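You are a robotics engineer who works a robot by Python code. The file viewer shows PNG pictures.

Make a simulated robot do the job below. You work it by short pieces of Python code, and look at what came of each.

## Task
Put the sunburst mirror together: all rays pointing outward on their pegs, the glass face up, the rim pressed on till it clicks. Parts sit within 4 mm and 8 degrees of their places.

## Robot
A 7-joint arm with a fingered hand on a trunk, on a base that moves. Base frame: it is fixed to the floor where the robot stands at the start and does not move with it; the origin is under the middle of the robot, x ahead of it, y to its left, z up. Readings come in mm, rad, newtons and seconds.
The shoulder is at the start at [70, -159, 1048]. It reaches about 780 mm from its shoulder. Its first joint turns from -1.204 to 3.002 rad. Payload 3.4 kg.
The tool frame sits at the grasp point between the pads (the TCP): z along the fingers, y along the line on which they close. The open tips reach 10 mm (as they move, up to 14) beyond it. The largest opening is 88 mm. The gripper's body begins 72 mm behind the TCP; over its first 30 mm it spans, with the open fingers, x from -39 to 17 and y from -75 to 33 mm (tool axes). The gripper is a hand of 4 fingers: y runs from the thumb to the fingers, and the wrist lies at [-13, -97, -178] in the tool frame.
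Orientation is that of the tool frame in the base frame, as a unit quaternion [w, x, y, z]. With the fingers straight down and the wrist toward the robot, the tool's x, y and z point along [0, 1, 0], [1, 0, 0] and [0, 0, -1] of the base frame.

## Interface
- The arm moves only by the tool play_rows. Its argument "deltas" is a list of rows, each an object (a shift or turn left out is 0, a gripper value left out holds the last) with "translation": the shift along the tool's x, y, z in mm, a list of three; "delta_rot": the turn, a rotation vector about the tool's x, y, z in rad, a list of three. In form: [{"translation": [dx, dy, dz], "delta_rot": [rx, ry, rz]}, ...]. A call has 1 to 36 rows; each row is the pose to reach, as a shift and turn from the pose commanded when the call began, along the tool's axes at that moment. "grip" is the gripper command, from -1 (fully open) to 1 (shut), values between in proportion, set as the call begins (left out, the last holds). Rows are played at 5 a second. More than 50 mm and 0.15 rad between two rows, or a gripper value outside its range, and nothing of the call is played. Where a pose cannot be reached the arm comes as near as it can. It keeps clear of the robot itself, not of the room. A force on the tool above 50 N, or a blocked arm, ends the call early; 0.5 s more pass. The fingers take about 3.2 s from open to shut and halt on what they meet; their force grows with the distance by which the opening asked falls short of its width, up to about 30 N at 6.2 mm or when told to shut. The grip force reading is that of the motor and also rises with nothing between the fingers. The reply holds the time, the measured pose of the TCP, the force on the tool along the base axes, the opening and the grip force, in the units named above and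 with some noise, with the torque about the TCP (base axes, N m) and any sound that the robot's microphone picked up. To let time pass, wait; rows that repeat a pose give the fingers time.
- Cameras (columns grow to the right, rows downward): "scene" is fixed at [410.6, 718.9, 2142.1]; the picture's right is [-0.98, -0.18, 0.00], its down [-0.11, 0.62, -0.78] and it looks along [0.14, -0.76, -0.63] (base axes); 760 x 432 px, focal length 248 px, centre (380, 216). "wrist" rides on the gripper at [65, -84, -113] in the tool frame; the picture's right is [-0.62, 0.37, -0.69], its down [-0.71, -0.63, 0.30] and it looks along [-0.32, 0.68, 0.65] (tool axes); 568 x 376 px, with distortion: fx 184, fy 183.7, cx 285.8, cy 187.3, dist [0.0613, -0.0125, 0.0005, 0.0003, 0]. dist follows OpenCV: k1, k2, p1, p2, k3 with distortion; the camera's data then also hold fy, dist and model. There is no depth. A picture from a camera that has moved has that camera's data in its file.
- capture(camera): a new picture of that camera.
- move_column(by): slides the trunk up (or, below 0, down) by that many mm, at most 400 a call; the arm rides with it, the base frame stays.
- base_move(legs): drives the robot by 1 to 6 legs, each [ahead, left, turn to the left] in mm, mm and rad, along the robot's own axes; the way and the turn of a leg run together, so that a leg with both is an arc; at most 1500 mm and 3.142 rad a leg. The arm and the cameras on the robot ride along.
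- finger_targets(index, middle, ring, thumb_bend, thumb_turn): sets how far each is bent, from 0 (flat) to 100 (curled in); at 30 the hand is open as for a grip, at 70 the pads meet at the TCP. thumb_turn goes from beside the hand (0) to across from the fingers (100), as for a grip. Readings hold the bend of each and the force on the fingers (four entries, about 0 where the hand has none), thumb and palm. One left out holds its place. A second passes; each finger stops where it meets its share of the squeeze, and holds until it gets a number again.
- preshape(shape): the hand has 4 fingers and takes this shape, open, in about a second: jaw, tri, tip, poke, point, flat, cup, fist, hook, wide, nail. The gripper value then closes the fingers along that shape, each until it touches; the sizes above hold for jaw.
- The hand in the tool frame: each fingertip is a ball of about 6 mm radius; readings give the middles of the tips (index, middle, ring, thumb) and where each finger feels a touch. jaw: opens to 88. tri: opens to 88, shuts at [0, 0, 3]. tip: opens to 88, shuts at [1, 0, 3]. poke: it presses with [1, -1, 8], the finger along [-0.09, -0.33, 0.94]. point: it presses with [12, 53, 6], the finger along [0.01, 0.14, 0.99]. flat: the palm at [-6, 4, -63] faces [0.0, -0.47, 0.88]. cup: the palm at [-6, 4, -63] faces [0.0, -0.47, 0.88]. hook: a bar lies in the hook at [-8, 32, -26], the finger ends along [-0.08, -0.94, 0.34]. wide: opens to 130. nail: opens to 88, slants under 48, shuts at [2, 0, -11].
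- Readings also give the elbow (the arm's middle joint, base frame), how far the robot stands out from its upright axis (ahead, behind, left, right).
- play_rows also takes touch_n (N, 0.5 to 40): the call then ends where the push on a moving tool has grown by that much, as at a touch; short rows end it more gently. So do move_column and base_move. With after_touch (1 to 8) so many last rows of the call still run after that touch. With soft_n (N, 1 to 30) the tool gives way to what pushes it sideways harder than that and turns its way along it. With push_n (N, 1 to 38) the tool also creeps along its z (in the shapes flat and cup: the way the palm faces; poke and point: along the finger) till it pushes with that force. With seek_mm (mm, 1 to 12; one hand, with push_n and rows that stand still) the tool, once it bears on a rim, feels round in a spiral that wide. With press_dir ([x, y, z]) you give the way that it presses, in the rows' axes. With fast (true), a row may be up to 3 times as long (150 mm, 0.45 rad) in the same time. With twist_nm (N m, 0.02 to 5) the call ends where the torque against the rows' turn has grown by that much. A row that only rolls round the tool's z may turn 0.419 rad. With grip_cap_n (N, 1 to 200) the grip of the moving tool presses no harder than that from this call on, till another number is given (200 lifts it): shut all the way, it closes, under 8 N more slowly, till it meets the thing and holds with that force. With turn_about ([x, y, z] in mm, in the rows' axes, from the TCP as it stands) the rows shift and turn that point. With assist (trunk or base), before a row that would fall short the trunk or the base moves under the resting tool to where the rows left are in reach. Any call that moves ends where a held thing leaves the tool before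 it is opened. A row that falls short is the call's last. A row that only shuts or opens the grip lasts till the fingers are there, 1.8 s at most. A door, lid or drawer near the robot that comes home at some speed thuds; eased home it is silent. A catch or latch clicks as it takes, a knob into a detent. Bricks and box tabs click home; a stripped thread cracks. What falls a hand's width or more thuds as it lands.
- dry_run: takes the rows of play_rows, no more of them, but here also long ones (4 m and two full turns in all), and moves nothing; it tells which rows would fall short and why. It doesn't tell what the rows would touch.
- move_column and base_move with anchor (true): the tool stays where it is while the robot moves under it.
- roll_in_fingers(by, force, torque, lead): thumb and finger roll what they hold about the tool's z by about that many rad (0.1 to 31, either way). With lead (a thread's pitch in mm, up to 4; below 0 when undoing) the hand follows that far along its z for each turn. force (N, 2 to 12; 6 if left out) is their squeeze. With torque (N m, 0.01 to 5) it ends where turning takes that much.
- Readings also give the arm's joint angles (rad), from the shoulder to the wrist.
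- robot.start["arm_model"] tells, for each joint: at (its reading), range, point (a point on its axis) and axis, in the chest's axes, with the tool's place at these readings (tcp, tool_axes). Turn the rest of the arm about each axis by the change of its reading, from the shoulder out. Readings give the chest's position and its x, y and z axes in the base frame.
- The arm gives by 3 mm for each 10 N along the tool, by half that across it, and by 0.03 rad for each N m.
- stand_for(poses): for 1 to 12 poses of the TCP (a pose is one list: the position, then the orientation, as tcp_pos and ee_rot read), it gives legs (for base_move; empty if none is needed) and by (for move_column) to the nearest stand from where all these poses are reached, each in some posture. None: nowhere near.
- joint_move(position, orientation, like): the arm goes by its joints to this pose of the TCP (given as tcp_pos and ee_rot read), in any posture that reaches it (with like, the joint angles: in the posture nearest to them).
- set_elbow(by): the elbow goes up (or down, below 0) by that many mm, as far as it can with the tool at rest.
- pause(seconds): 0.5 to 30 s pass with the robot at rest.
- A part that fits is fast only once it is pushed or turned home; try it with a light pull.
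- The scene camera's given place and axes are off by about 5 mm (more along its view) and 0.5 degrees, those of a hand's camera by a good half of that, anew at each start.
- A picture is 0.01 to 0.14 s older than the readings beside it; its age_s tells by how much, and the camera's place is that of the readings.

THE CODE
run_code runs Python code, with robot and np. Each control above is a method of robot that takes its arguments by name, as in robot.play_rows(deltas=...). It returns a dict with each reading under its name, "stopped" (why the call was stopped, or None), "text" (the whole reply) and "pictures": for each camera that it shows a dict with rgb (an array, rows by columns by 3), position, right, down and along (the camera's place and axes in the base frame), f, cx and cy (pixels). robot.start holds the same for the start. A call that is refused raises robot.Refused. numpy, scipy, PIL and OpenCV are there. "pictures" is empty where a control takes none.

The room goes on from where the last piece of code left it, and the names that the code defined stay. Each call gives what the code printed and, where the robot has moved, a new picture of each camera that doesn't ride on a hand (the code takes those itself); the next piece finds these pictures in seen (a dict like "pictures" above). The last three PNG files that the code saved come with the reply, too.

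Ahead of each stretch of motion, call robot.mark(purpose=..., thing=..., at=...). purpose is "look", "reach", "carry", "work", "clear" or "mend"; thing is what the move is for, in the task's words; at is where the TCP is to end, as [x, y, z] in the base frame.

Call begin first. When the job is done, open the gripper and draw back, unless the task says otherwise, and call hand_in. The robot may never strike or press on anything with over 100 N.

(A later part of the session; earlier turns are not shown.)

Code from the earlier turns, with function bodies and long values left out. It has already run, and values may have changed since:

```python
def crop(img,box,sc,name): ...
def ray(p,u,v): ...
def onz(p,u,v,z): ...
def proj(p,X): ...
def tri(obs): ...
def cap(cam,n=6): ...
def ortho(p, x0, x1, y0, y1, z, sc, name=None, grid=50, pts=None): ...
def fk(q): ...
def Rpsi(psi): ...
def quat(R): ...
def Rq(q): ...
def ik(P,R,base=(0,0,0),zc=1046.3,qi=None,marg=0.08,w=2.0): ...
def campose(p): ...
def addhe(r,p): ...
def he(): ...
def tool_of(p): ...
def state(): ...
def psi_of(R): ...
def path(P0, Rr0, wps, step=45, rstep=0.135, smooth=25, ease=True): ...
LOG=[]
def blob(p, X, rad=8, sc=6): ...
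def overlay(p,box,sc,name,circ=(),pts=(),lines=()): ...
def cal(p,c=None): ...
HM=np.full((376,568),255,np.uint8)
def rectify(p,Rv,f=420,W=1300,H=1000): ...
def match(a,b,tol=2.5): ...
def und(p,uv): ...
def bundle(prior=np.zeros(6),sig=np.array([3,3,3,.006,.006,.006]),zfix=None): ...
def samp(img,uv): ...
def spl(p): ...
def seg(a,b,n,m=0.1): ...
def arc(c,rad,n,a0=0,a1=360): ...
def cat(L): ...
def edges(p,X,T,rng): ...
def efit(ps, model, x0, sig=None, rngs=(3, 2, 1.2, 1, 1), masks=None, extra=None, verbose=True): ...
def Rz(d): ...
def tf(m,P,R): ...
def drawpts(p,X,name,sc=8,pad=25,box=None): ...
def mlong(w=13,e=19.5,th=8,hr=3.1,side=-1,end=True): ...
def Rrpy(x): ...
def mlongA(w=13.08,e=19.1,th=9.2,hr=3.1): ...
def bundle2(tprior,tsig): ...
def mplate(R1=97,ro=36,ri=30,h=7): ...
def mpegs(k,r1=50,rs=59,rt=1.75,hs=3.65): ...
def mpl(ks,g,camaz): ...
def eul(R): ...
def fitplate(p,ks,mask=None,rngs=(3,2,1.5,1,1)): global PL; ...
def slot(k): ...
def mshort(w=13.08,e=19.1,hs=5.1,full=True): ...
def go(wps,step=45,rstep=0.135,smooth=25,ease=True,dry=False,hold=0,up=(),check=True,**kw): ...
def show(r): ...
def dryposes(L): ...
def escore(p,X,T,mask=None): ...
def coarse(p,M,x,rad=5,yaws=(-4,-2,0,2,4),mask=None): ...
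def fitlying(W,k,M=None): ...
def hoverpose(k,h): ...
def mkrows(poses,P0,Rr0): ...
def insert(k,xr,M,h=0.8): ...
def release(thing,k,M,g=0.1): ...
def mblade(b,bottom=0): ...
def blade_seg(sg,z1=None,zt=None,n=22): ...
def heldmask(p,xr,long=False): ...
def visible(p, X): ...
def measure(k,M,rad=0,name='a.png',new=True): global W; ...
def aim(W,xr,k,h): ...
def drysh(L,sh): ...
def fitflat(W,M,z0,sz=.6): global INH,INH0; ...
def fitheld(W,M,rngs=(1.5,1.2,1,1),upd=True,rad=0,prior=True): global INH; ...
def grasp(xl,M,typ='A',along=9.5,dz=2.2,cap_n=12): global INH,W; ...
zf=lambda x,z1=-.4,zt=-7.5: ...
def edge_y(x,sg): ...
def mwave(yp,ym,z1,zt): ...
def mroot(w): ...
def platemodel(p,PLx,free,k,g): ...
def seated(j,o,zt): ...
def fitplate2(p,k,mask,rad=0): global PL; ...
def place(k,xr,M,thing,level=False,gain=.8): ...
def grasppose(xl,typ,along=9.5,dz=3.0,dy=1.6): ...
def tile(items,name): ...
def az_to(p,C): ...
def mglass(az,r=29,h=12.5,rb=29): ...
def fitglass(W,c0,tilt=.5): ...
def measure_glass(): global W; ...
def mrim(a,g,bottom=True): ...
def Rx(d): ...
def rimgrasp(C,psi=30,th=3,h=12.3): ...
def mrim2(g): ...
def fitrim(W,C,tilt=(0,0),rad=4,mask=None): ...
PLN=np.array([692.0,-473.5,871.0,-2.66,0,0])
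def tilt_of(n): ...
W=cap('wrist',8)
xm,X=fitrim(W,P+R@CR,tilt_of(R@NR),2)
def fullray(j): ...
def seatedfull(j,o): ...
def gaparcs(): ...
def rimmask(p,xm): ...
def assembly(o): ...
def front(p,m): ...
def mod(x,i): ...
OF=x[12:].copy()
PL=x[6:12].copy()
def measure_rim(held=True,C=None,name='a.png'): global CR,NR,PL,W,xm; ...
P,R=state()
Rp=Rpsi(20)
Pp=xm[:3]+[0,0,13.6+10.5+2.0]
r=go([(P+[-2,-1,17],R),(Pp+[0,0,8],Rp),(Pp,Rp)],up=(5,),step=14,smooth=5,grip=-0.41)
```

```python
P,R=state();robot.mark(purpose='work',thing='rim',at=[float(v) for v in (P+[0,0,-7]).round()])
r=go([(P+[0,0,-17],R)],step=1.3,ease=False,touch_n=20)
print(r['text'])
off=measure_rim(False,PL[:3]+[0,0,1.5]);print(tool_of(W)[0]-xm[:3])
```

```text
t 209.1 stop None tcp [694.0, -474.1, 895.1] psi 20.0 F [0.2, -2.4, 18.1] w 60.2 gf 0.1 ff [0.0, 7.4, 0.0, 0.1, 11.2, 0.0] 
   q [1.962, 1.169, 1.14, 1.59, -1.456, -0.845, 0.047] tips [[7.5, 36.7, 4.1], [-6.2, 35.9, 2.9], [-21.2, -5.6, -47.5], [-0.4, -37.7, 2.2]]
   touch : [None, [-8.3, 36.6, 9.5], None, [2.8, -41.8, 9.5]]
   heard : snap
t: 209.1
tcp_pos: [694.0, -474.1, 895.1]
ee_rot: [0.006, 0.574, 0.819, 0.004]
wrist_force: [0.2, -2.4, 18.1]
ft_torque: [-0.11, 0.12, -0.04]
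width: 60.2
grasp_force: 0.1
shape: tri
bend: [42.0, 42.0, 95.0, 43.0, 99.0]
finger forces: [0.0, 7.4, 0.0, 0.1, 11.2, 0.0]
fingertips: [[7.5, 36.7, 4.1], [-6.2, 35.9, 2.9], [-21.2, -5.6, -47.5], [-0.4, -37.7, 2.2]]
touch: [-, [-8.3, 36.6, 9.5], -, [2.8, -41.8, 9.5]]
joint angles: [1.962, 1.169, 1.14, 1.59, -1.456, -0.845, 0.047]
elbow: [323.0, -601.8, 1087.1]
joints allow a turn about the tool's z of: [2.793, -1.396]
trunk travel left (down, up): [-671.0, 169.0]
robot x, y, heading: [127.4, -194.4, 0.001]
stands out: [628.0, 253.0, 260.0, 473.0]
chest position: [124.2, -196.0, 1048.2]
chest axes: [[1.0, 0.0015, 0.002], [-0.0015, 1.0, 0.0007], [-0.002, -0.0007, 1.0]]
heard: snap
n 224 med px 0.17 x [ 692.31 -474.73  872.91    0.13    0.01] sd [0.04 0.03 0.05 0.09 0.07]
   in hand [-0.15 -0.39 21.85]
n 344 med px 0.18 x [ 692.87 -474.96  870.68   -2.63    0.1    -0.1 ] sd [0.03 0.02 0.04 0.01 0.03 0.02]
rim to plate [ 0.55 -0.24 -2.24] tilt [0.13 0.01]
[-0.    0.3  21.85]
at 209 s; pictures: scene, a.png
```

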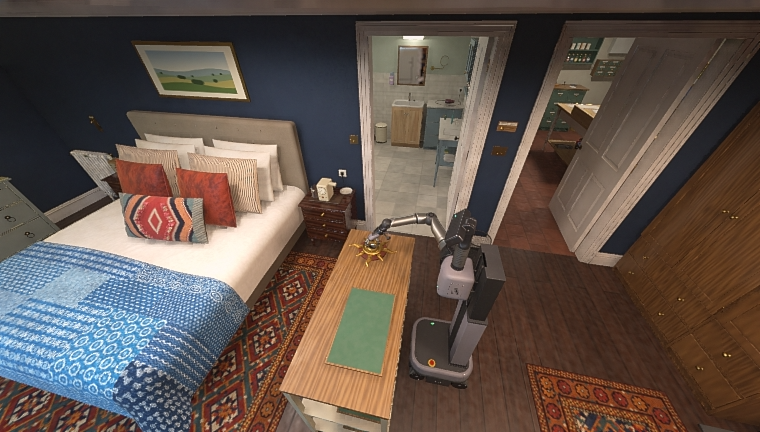

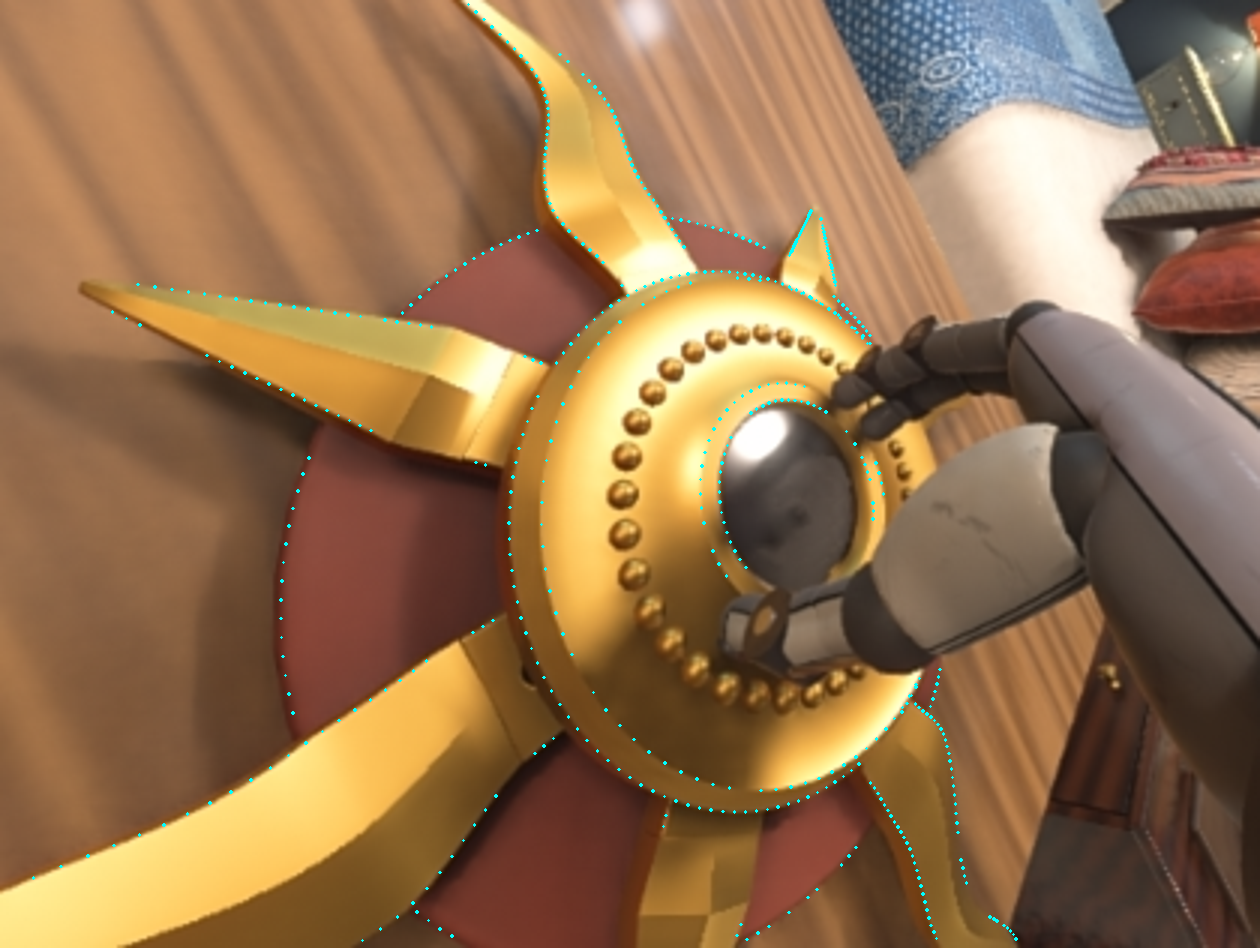

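```python
P,R=state();lag=np.array([0,0,10.5])
Rg=Rpsi(21)@Rx(10);Pg=PL[:3]+Rz(21)@[50,0,16.3]
robot.mark(purpose='reach',thing='rim',at=[float(v) for v in Pg.round()])
r=go([(P+lag+[3,1,13],R),(Pg+lag+[-2,0,21],Rg),(Pg+lag+[0,0,15],Rg)],up=(6,13),step=14,rstep=.07,smooth=5)
off=measure_rim(False,PL[:3]+[0,0,2.2]);print(tool_of(W)[0]-PL[:3],Pg-PLN[:3])
```

```text
t 211.4 stop None tcp [741.6, -455.5, 900.8] psi 21.2 F [0.0, 0.8, -1.0] w 62.1 gf 0.1 ff [0.1, 0.1, 0.0, 0.0, 0.0, 0.0] 
   q [1.874, 0.836, 1.201, 1.154, -1.276, -1.065, -0.106] tips [[7.5, 36.7, 4.1], [-7.4, 35.8, 4.4], [-21.0, -6.8, -46.6], [-0.4, -37.7, 2.2]]
n 237 med px 0.14 x [ 691.67 -473.22  873.83   -0.19    0.27] sd [0.02 0.02 0.05 0.1  0.06]
   in hand [  0.34 -45.91  35.61]
n 255 med px 0.14 x [ 691.79 -473.27  871.64   -2.76    0.16   -0.09] sd [0.03 0.04 0.07 0.02 0.06 0.03]
rim to plate [ 0.12 -0.05 -2.19] tilt [-0.19  0.27]
[48.2  18.18 28.89] [47.54 16.45 15.98]
at 211 s; pictures: scene, a.png
```

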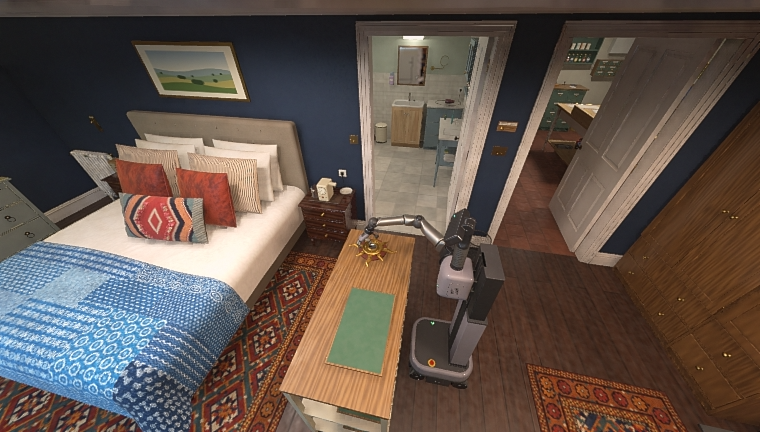

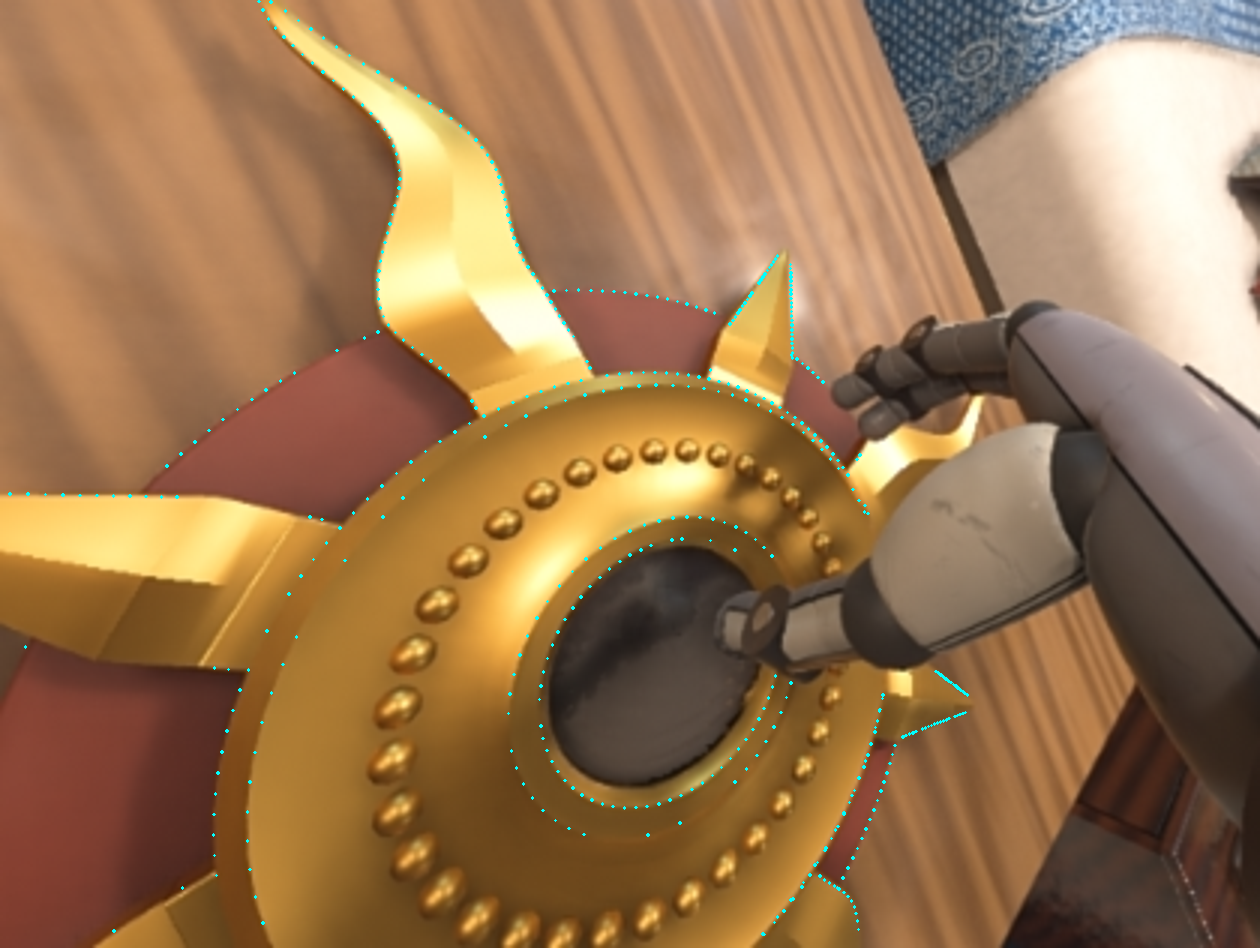

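```python
Pg=PL[:3]+Rz(21)@[49.3,0,16.6]
r=go([(Pg+[0,0,6],Rg),(Pg,Rg)],step=3,smooth=2,touch_n=2.5,grip=-0.2)
off=measure_rim(False,PL[:3]+[0,0,2.2]);d=tool_of(W)[0]-PL[:3];print(Rz(-21)@d)
if d[2]<18.5:
    r=robot.play_rows(deltas=[{'translation':[0,0,0]}],grip=1,grip_cap_n=12);LOG.append(r);show(r)
    off=measure_rim(False,PL[:3]+[0,0,2.2]);WB=W;print(Rz(-21)@(tool_of(W)[0]-PL[:3]))
```

```text
t 212.9 stop None tcp [738.1, -456.7, 889.1] psi 21.1 F [-0.3, 0.6, -1.0] w 53.0 gf 0.1 ff [0.1, 0.0, 0.0, 0.1, 0.1, 0.0] 
   q [1.868, 0.857, 1.183, 1.194, -1.297, -1.025, -0.089] tips [[6.7, 31.4, 4.2], [-7.8, 33.5, 3.0], [-21.1, -6.3, -46.9], [-0.1, -33.1, 3.9]]
n 226 med px 0.14 x [ 691.21 -474.61  873.67   -0.02    0.01] sd [0.02 0.02 0.05 0.09 0.06]
   in hand [  0.89 -45.29  23.37]
n 236 med px 0.17 x [ 691.32 -474.62  871.51   -2.77    0.13   -0.12] sd [0.03 0.04 0.07 0.02 0.06 0.03]
rim to plate [ 0.11 -0.01 -2.15] tilt [-0.02  0.01]
[48.57 -0.74 17.28]
t 214.5 stop None tcp [740.2, -455.4, 889.9] psi 21.1 F [3.2, 1.3, 2.7] w 34.2 gf 12.3 ff [6.0, 5.7, 0.0, 0.1, 10.8, 0.0] 
   q [1.868, 0.85, 1.185, 1.182, -1.293, -1.03, -0.093] tips [[7.0, 23.6, 2.6], [-7.1, 24.3, 3.3], [-21.3, -6.0, -51.3], [0.0, -22.0, 1.7]]
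   mean force : [1.46, 0.58, 0.8]
   touch : [[7.2, 19.9, 3.7], [-7.4, 22.1, 3.8], None, [-2.2, -21.9, 7.6]]
n 224 med px 0.14 x [ 691.7  -472.04  873.52   -0.04   -0.01] sd [0.02 0.02 0.05 0.09 0.06]
   in hand [  0.72 -47.01  24.56]
n 240 med px 0.16 x [ 691.78 -472.1   871.32   -2.73    0.1    -0.12] sd [0.03 0.03 0.06 0.01 0.06 0.03]
rim to plate [ 0.08 -0.06 -2.2 ] tilt [-0.04 -0.01]
[50.56 -0.48 18.08]
at 214 s; pictures: scene, a.png
```

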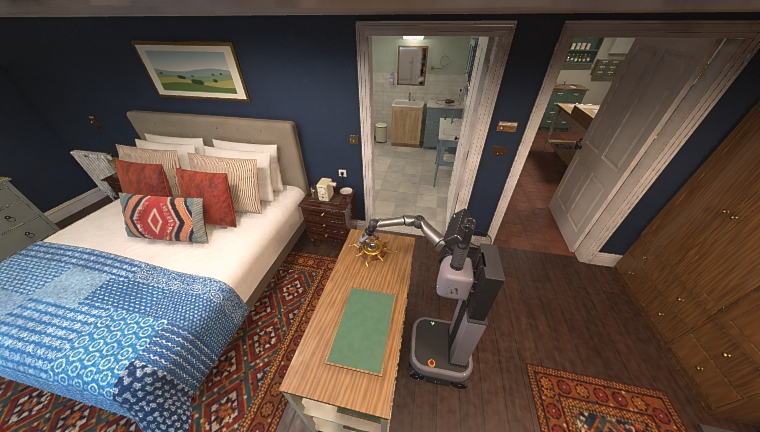

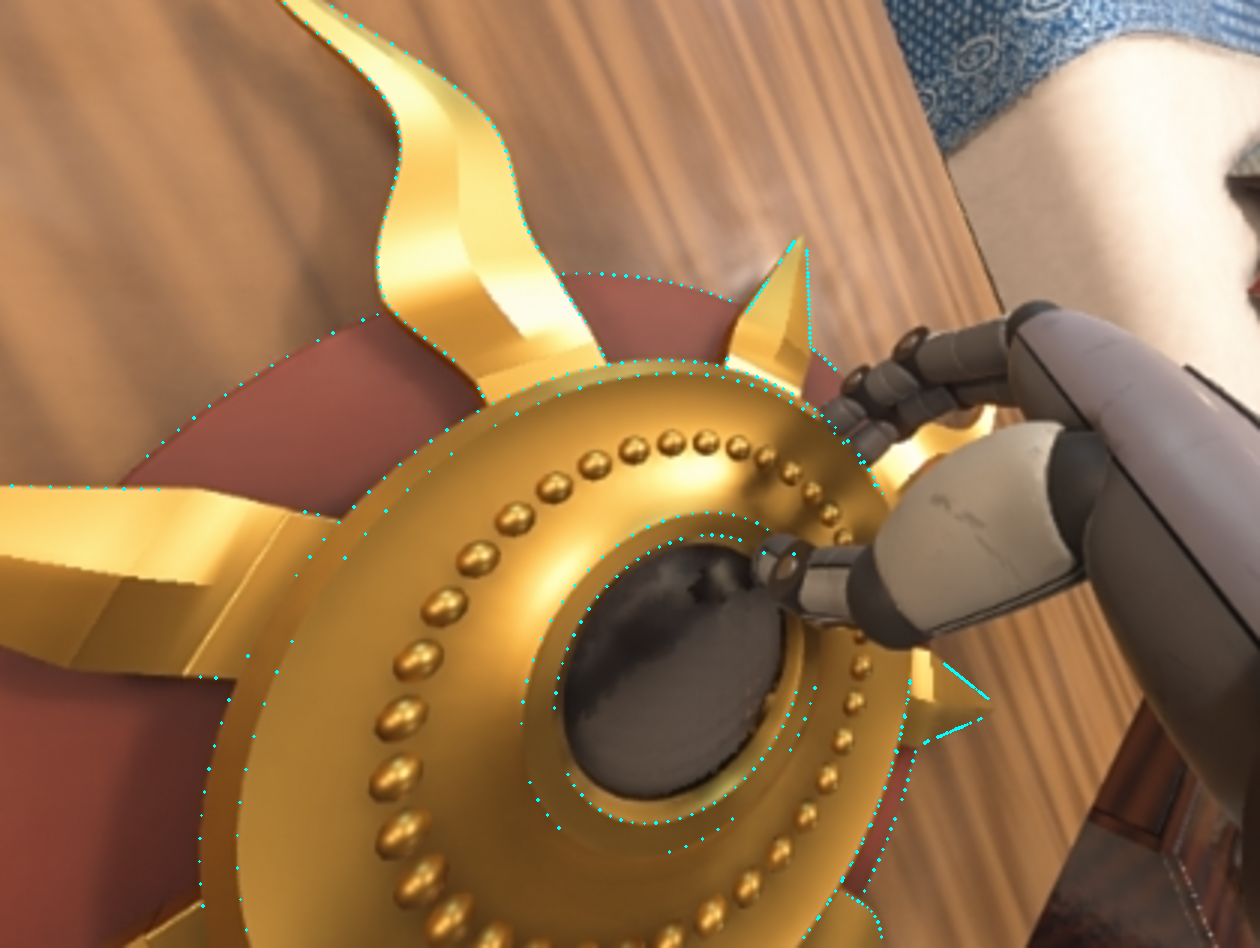

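```python
P,R=state();robot.mark(purpose='work',thing='rim',at=[float(v) for v in (P+[0,0,3]).round()])
r=go([],up=(1,2,3,4),hold=2,grip=0.29)
print(r['ft_torque'])
off=measure_rim(False,PL[:3]+[0,0,2.2]);print(Rz(-21)@(tool_of(W)[0]-PL[:3]))
```

```text
t 216.2 stop None tcp [739.9, -455.4, 890.4] psi 21.1 F [3.6, 0.7, -1.0] w 33.1 gf 10.9 ff [5.3, 5.4, 0.0, 0.0, 8.2, 0.0] 
   q [1.871, 0.852, 1.183, 1.19, -1.293, -1.03, -0.089] tips [[7.5, 24.2, 3.6], [-7.2, 24.5, 3.0], [-21.1, -4.6, -54.6], [-1.2, -21.5, 2.2]]
   mean force : [3.82, 0.76, -2.15]
   touch : [[6.5, 21.0, 4.9], [-6.7, 21.0, 4.1], None, [-3.0, -22.4, 8.6]]
[0.02, -0.02, -0.03]
n 227 med px 0.14 x [ 692.65 -472.31  873.74   -0.19    0.08] sd [0.02 0.02 0.05 0.09 0.06]
   in hand [  0.65 -46.67  25.04]
n 243 med px 0.14 x [ 692.78 -472.35  871.56   -2.75    0.08   -0.06] sd [0.03 0.03 0.06 0.02 0.06 0.03]
rim to plate [ 0.13 -0.04 -2.18] tilt [-0.19  0.08]
[50.23 -0.45 18.66]
at 216 s; pictures: scene, a.png
```

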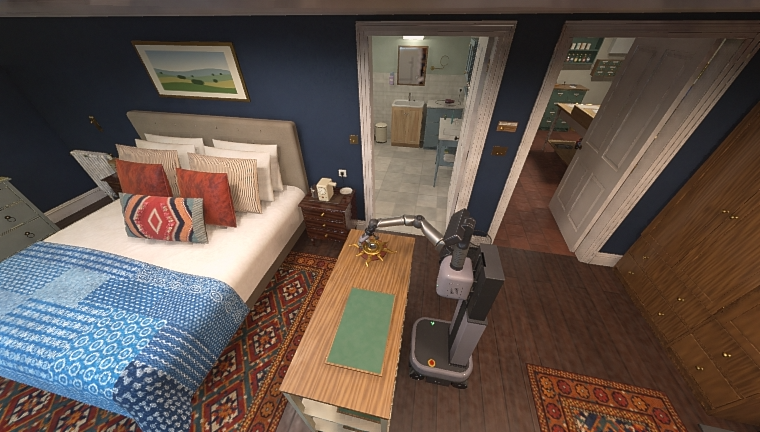

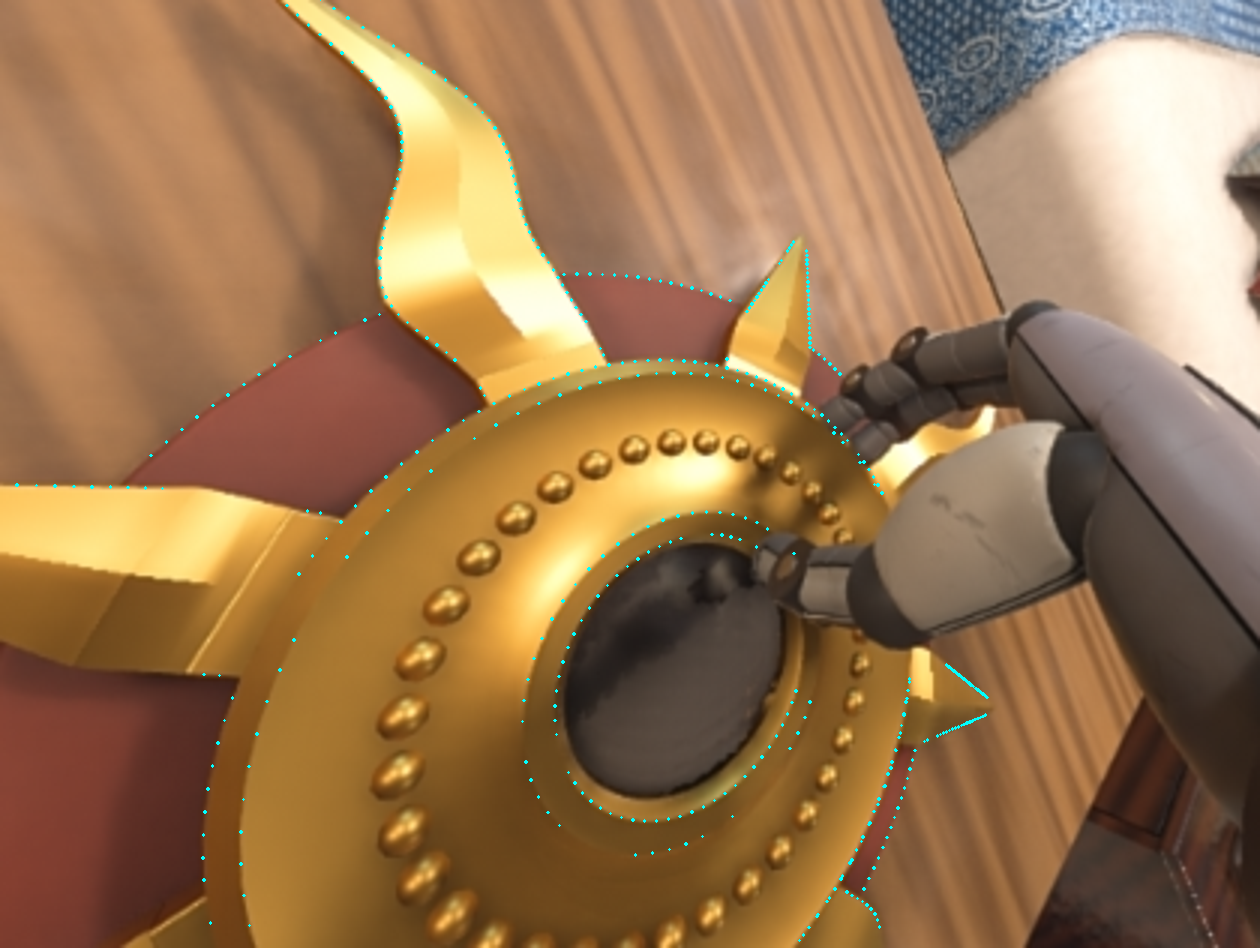

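```python
robot.mark(purpose='clear',thing='rim',at=[650,-520,1030])
r=robot.play_rows(deltas=[{'translation':[0,0,0]}],grip=-0.2);LOG.append(r);show(r)
P,R=state()
r=go([(P+[0,0,55],R),((650,-520,1030),Rpsi(10))],up=(6,18),grip=-1)
W=cap('wrist',8);p=cal(W)
ortho(p,495,890,-670,-275,873,2.8,'a.png',0)
crop(W['rgb'],(0,0,568,376),2,'w.png')
S1_=cap('scene',6);crop(S1_['rgb'],(320,200,460,390),5,'b.png')
xm,X=fitrim(W,PLN[:3]+[0,0,2.2],mask=HM);m=rimmask(p,xm)&HM
x,E=efit([p],lambda x,i:front(p,tf(assembly(x[6:]),x[:3],Rrpy(x[3:6]))),np.r_[coarse(p,assembly(OF),PLN.copy(),4,(0,),m),OF],sig=np.r_[3,3,1.5,.12,.1,.1,np.tile([1,1,2],8)],masks=[m],rngs=(1.5,1.2,1,1),verbose=False)
print(x[:6],'rim',xm[:3]-x[:3]);print(x[6:].reshape(8,3))
```

```text
t 218.2 stop None tcp [739.1, -456.1, 889.7] psi 21.1 F [0.4, 0.6, -1.2] w 51.2 gf 0.1 ff [0.0, 0.0, 0.1, 0.1, 0.0, 0.1] 
   q [1.871, 0.852, 1.183, 1.187, -1.293, -1.03, -0.091] tips [[6.9, 32.2, 3.2], [-7.2, 32.7, 4.2], [-21.0, -6.5, -47.6], [0.1, -32.8, 2.4]]
   mean force : [0.8, 0.23, -0.41]
t 220.4 stop None tcp [647.9, -520.7, 1033.6] psi 9.5 F [-0.3, 0.0, -0.2] w 87.5 gf 0.1 ff [0.0, 0.0, 0.0, 0.0, 0.0, 0.1] 
   q [2.3, 1.264, 1.203, 1.602, -1.454, -1.251, 0.171] tips [[7.9, 48.5, 2.8], [-6.9, 50.1, 2.5], [-21.0, -5.6, -45.5], [-0.2, -49.6, 1.3]]
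n 349 med px 0.17 x [ 690.99 -474.42  873.86    0.01    0.57] sd [0.09 0.04 0.17 0.12 0.14]
   in hand [ 38.17  49.47 158.54]
[ 691.95 -474.19  870.6    -2.66   -0.     -0.07] rim [-0.95 -0.23  3.27]
[[ 0.53 -0.05  0.98]
 [ 0.24  0.98 -1.08]
 [ 0.3  -0.33  2.61]
 [ 0.35  0.1   1.82]
 [ 1.03  0.41  0.5 ]
 [-0.17  0.25  0.38]
 [-0.97 -0.49  3.19]
 [ 0.74  0.43  1.03]]
at 220 s; pictures: scene, a.png, w.png, b.png
```

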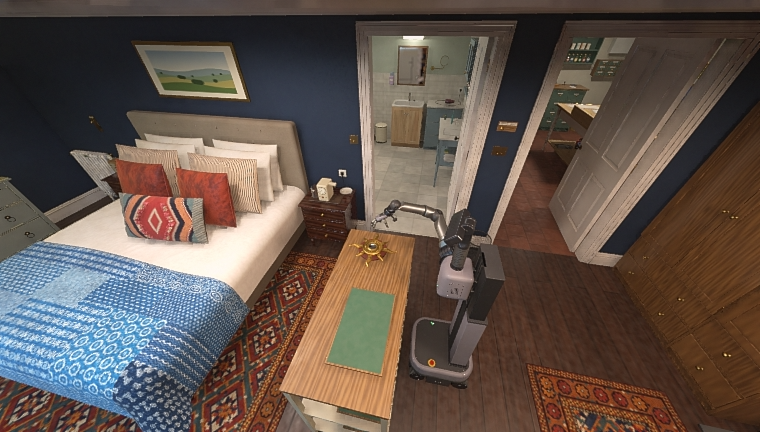

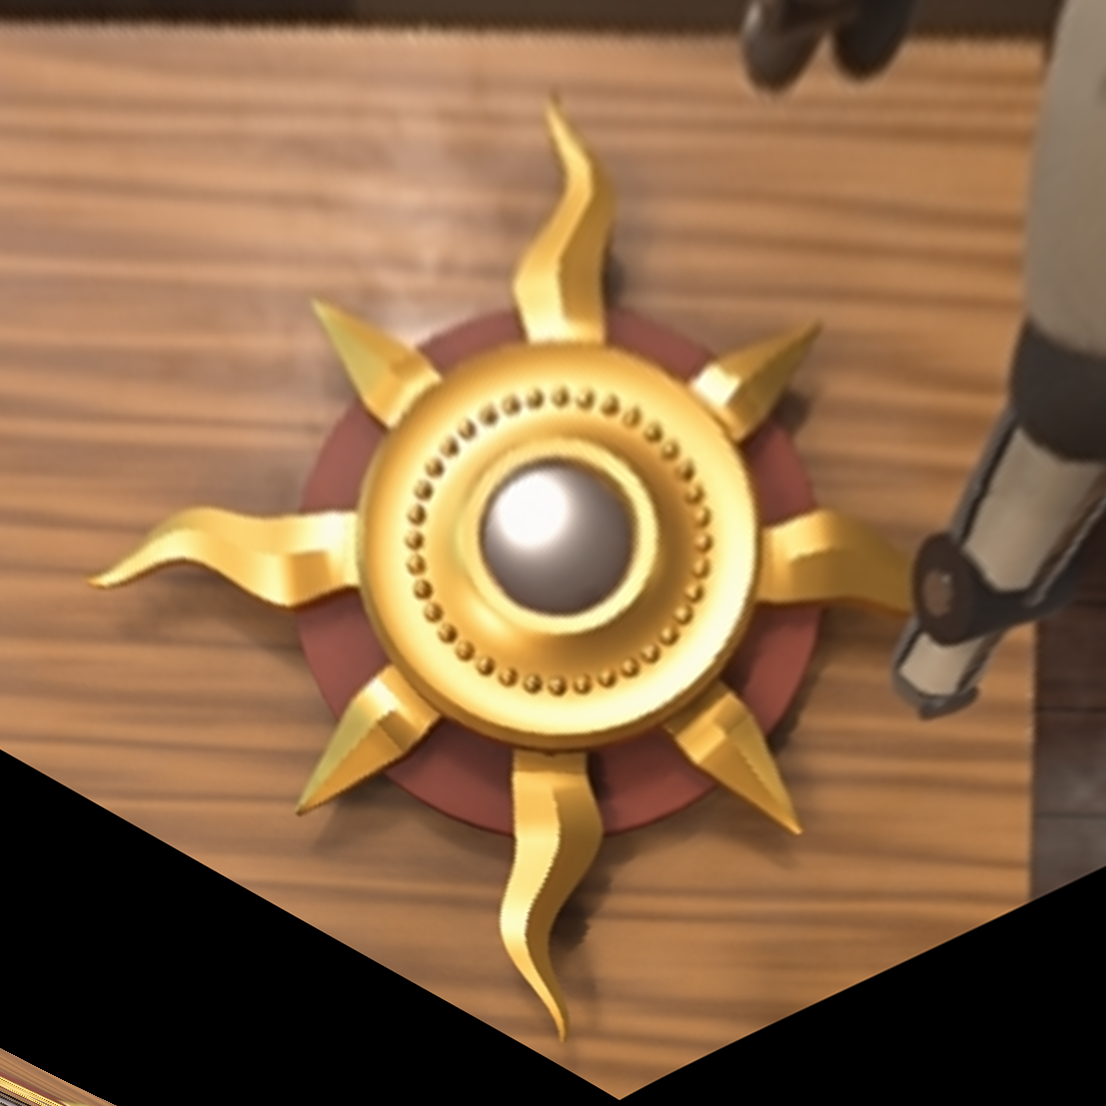

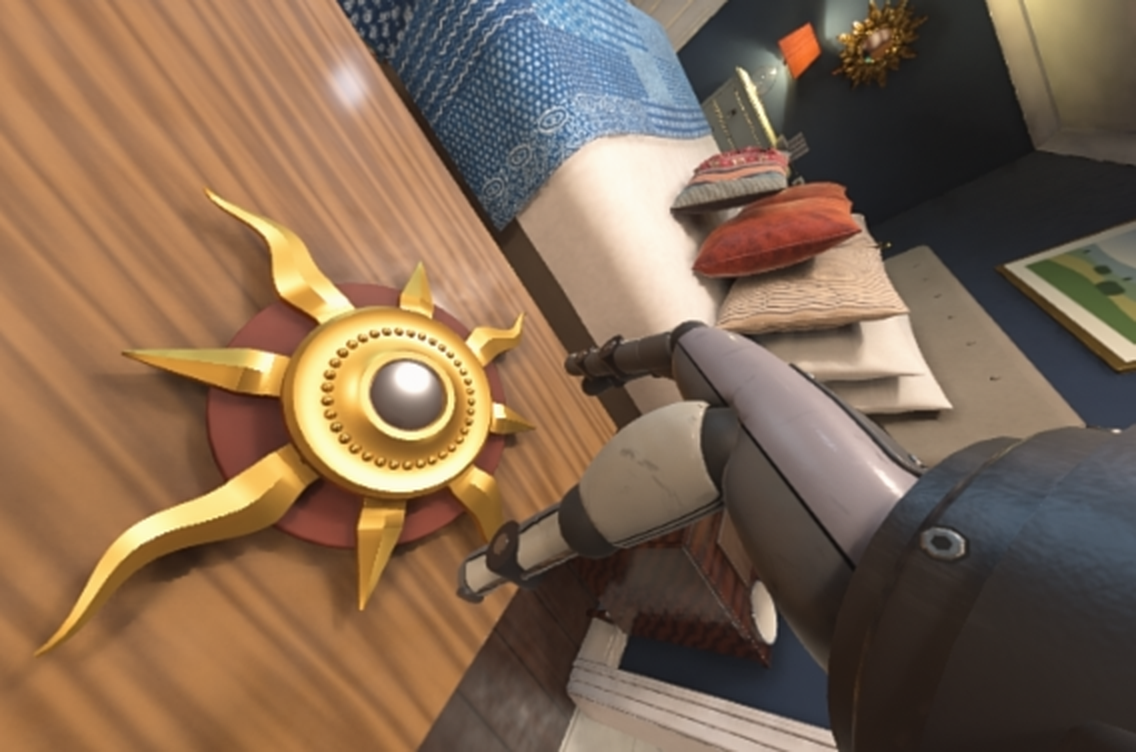

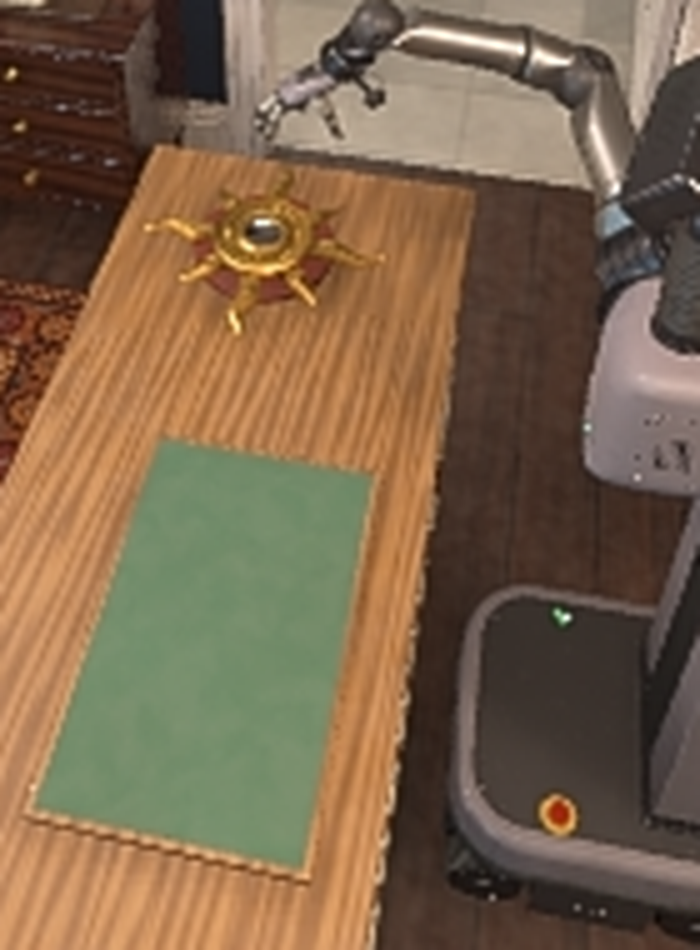

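Request:
hand_in()

```text
Handed in.
```

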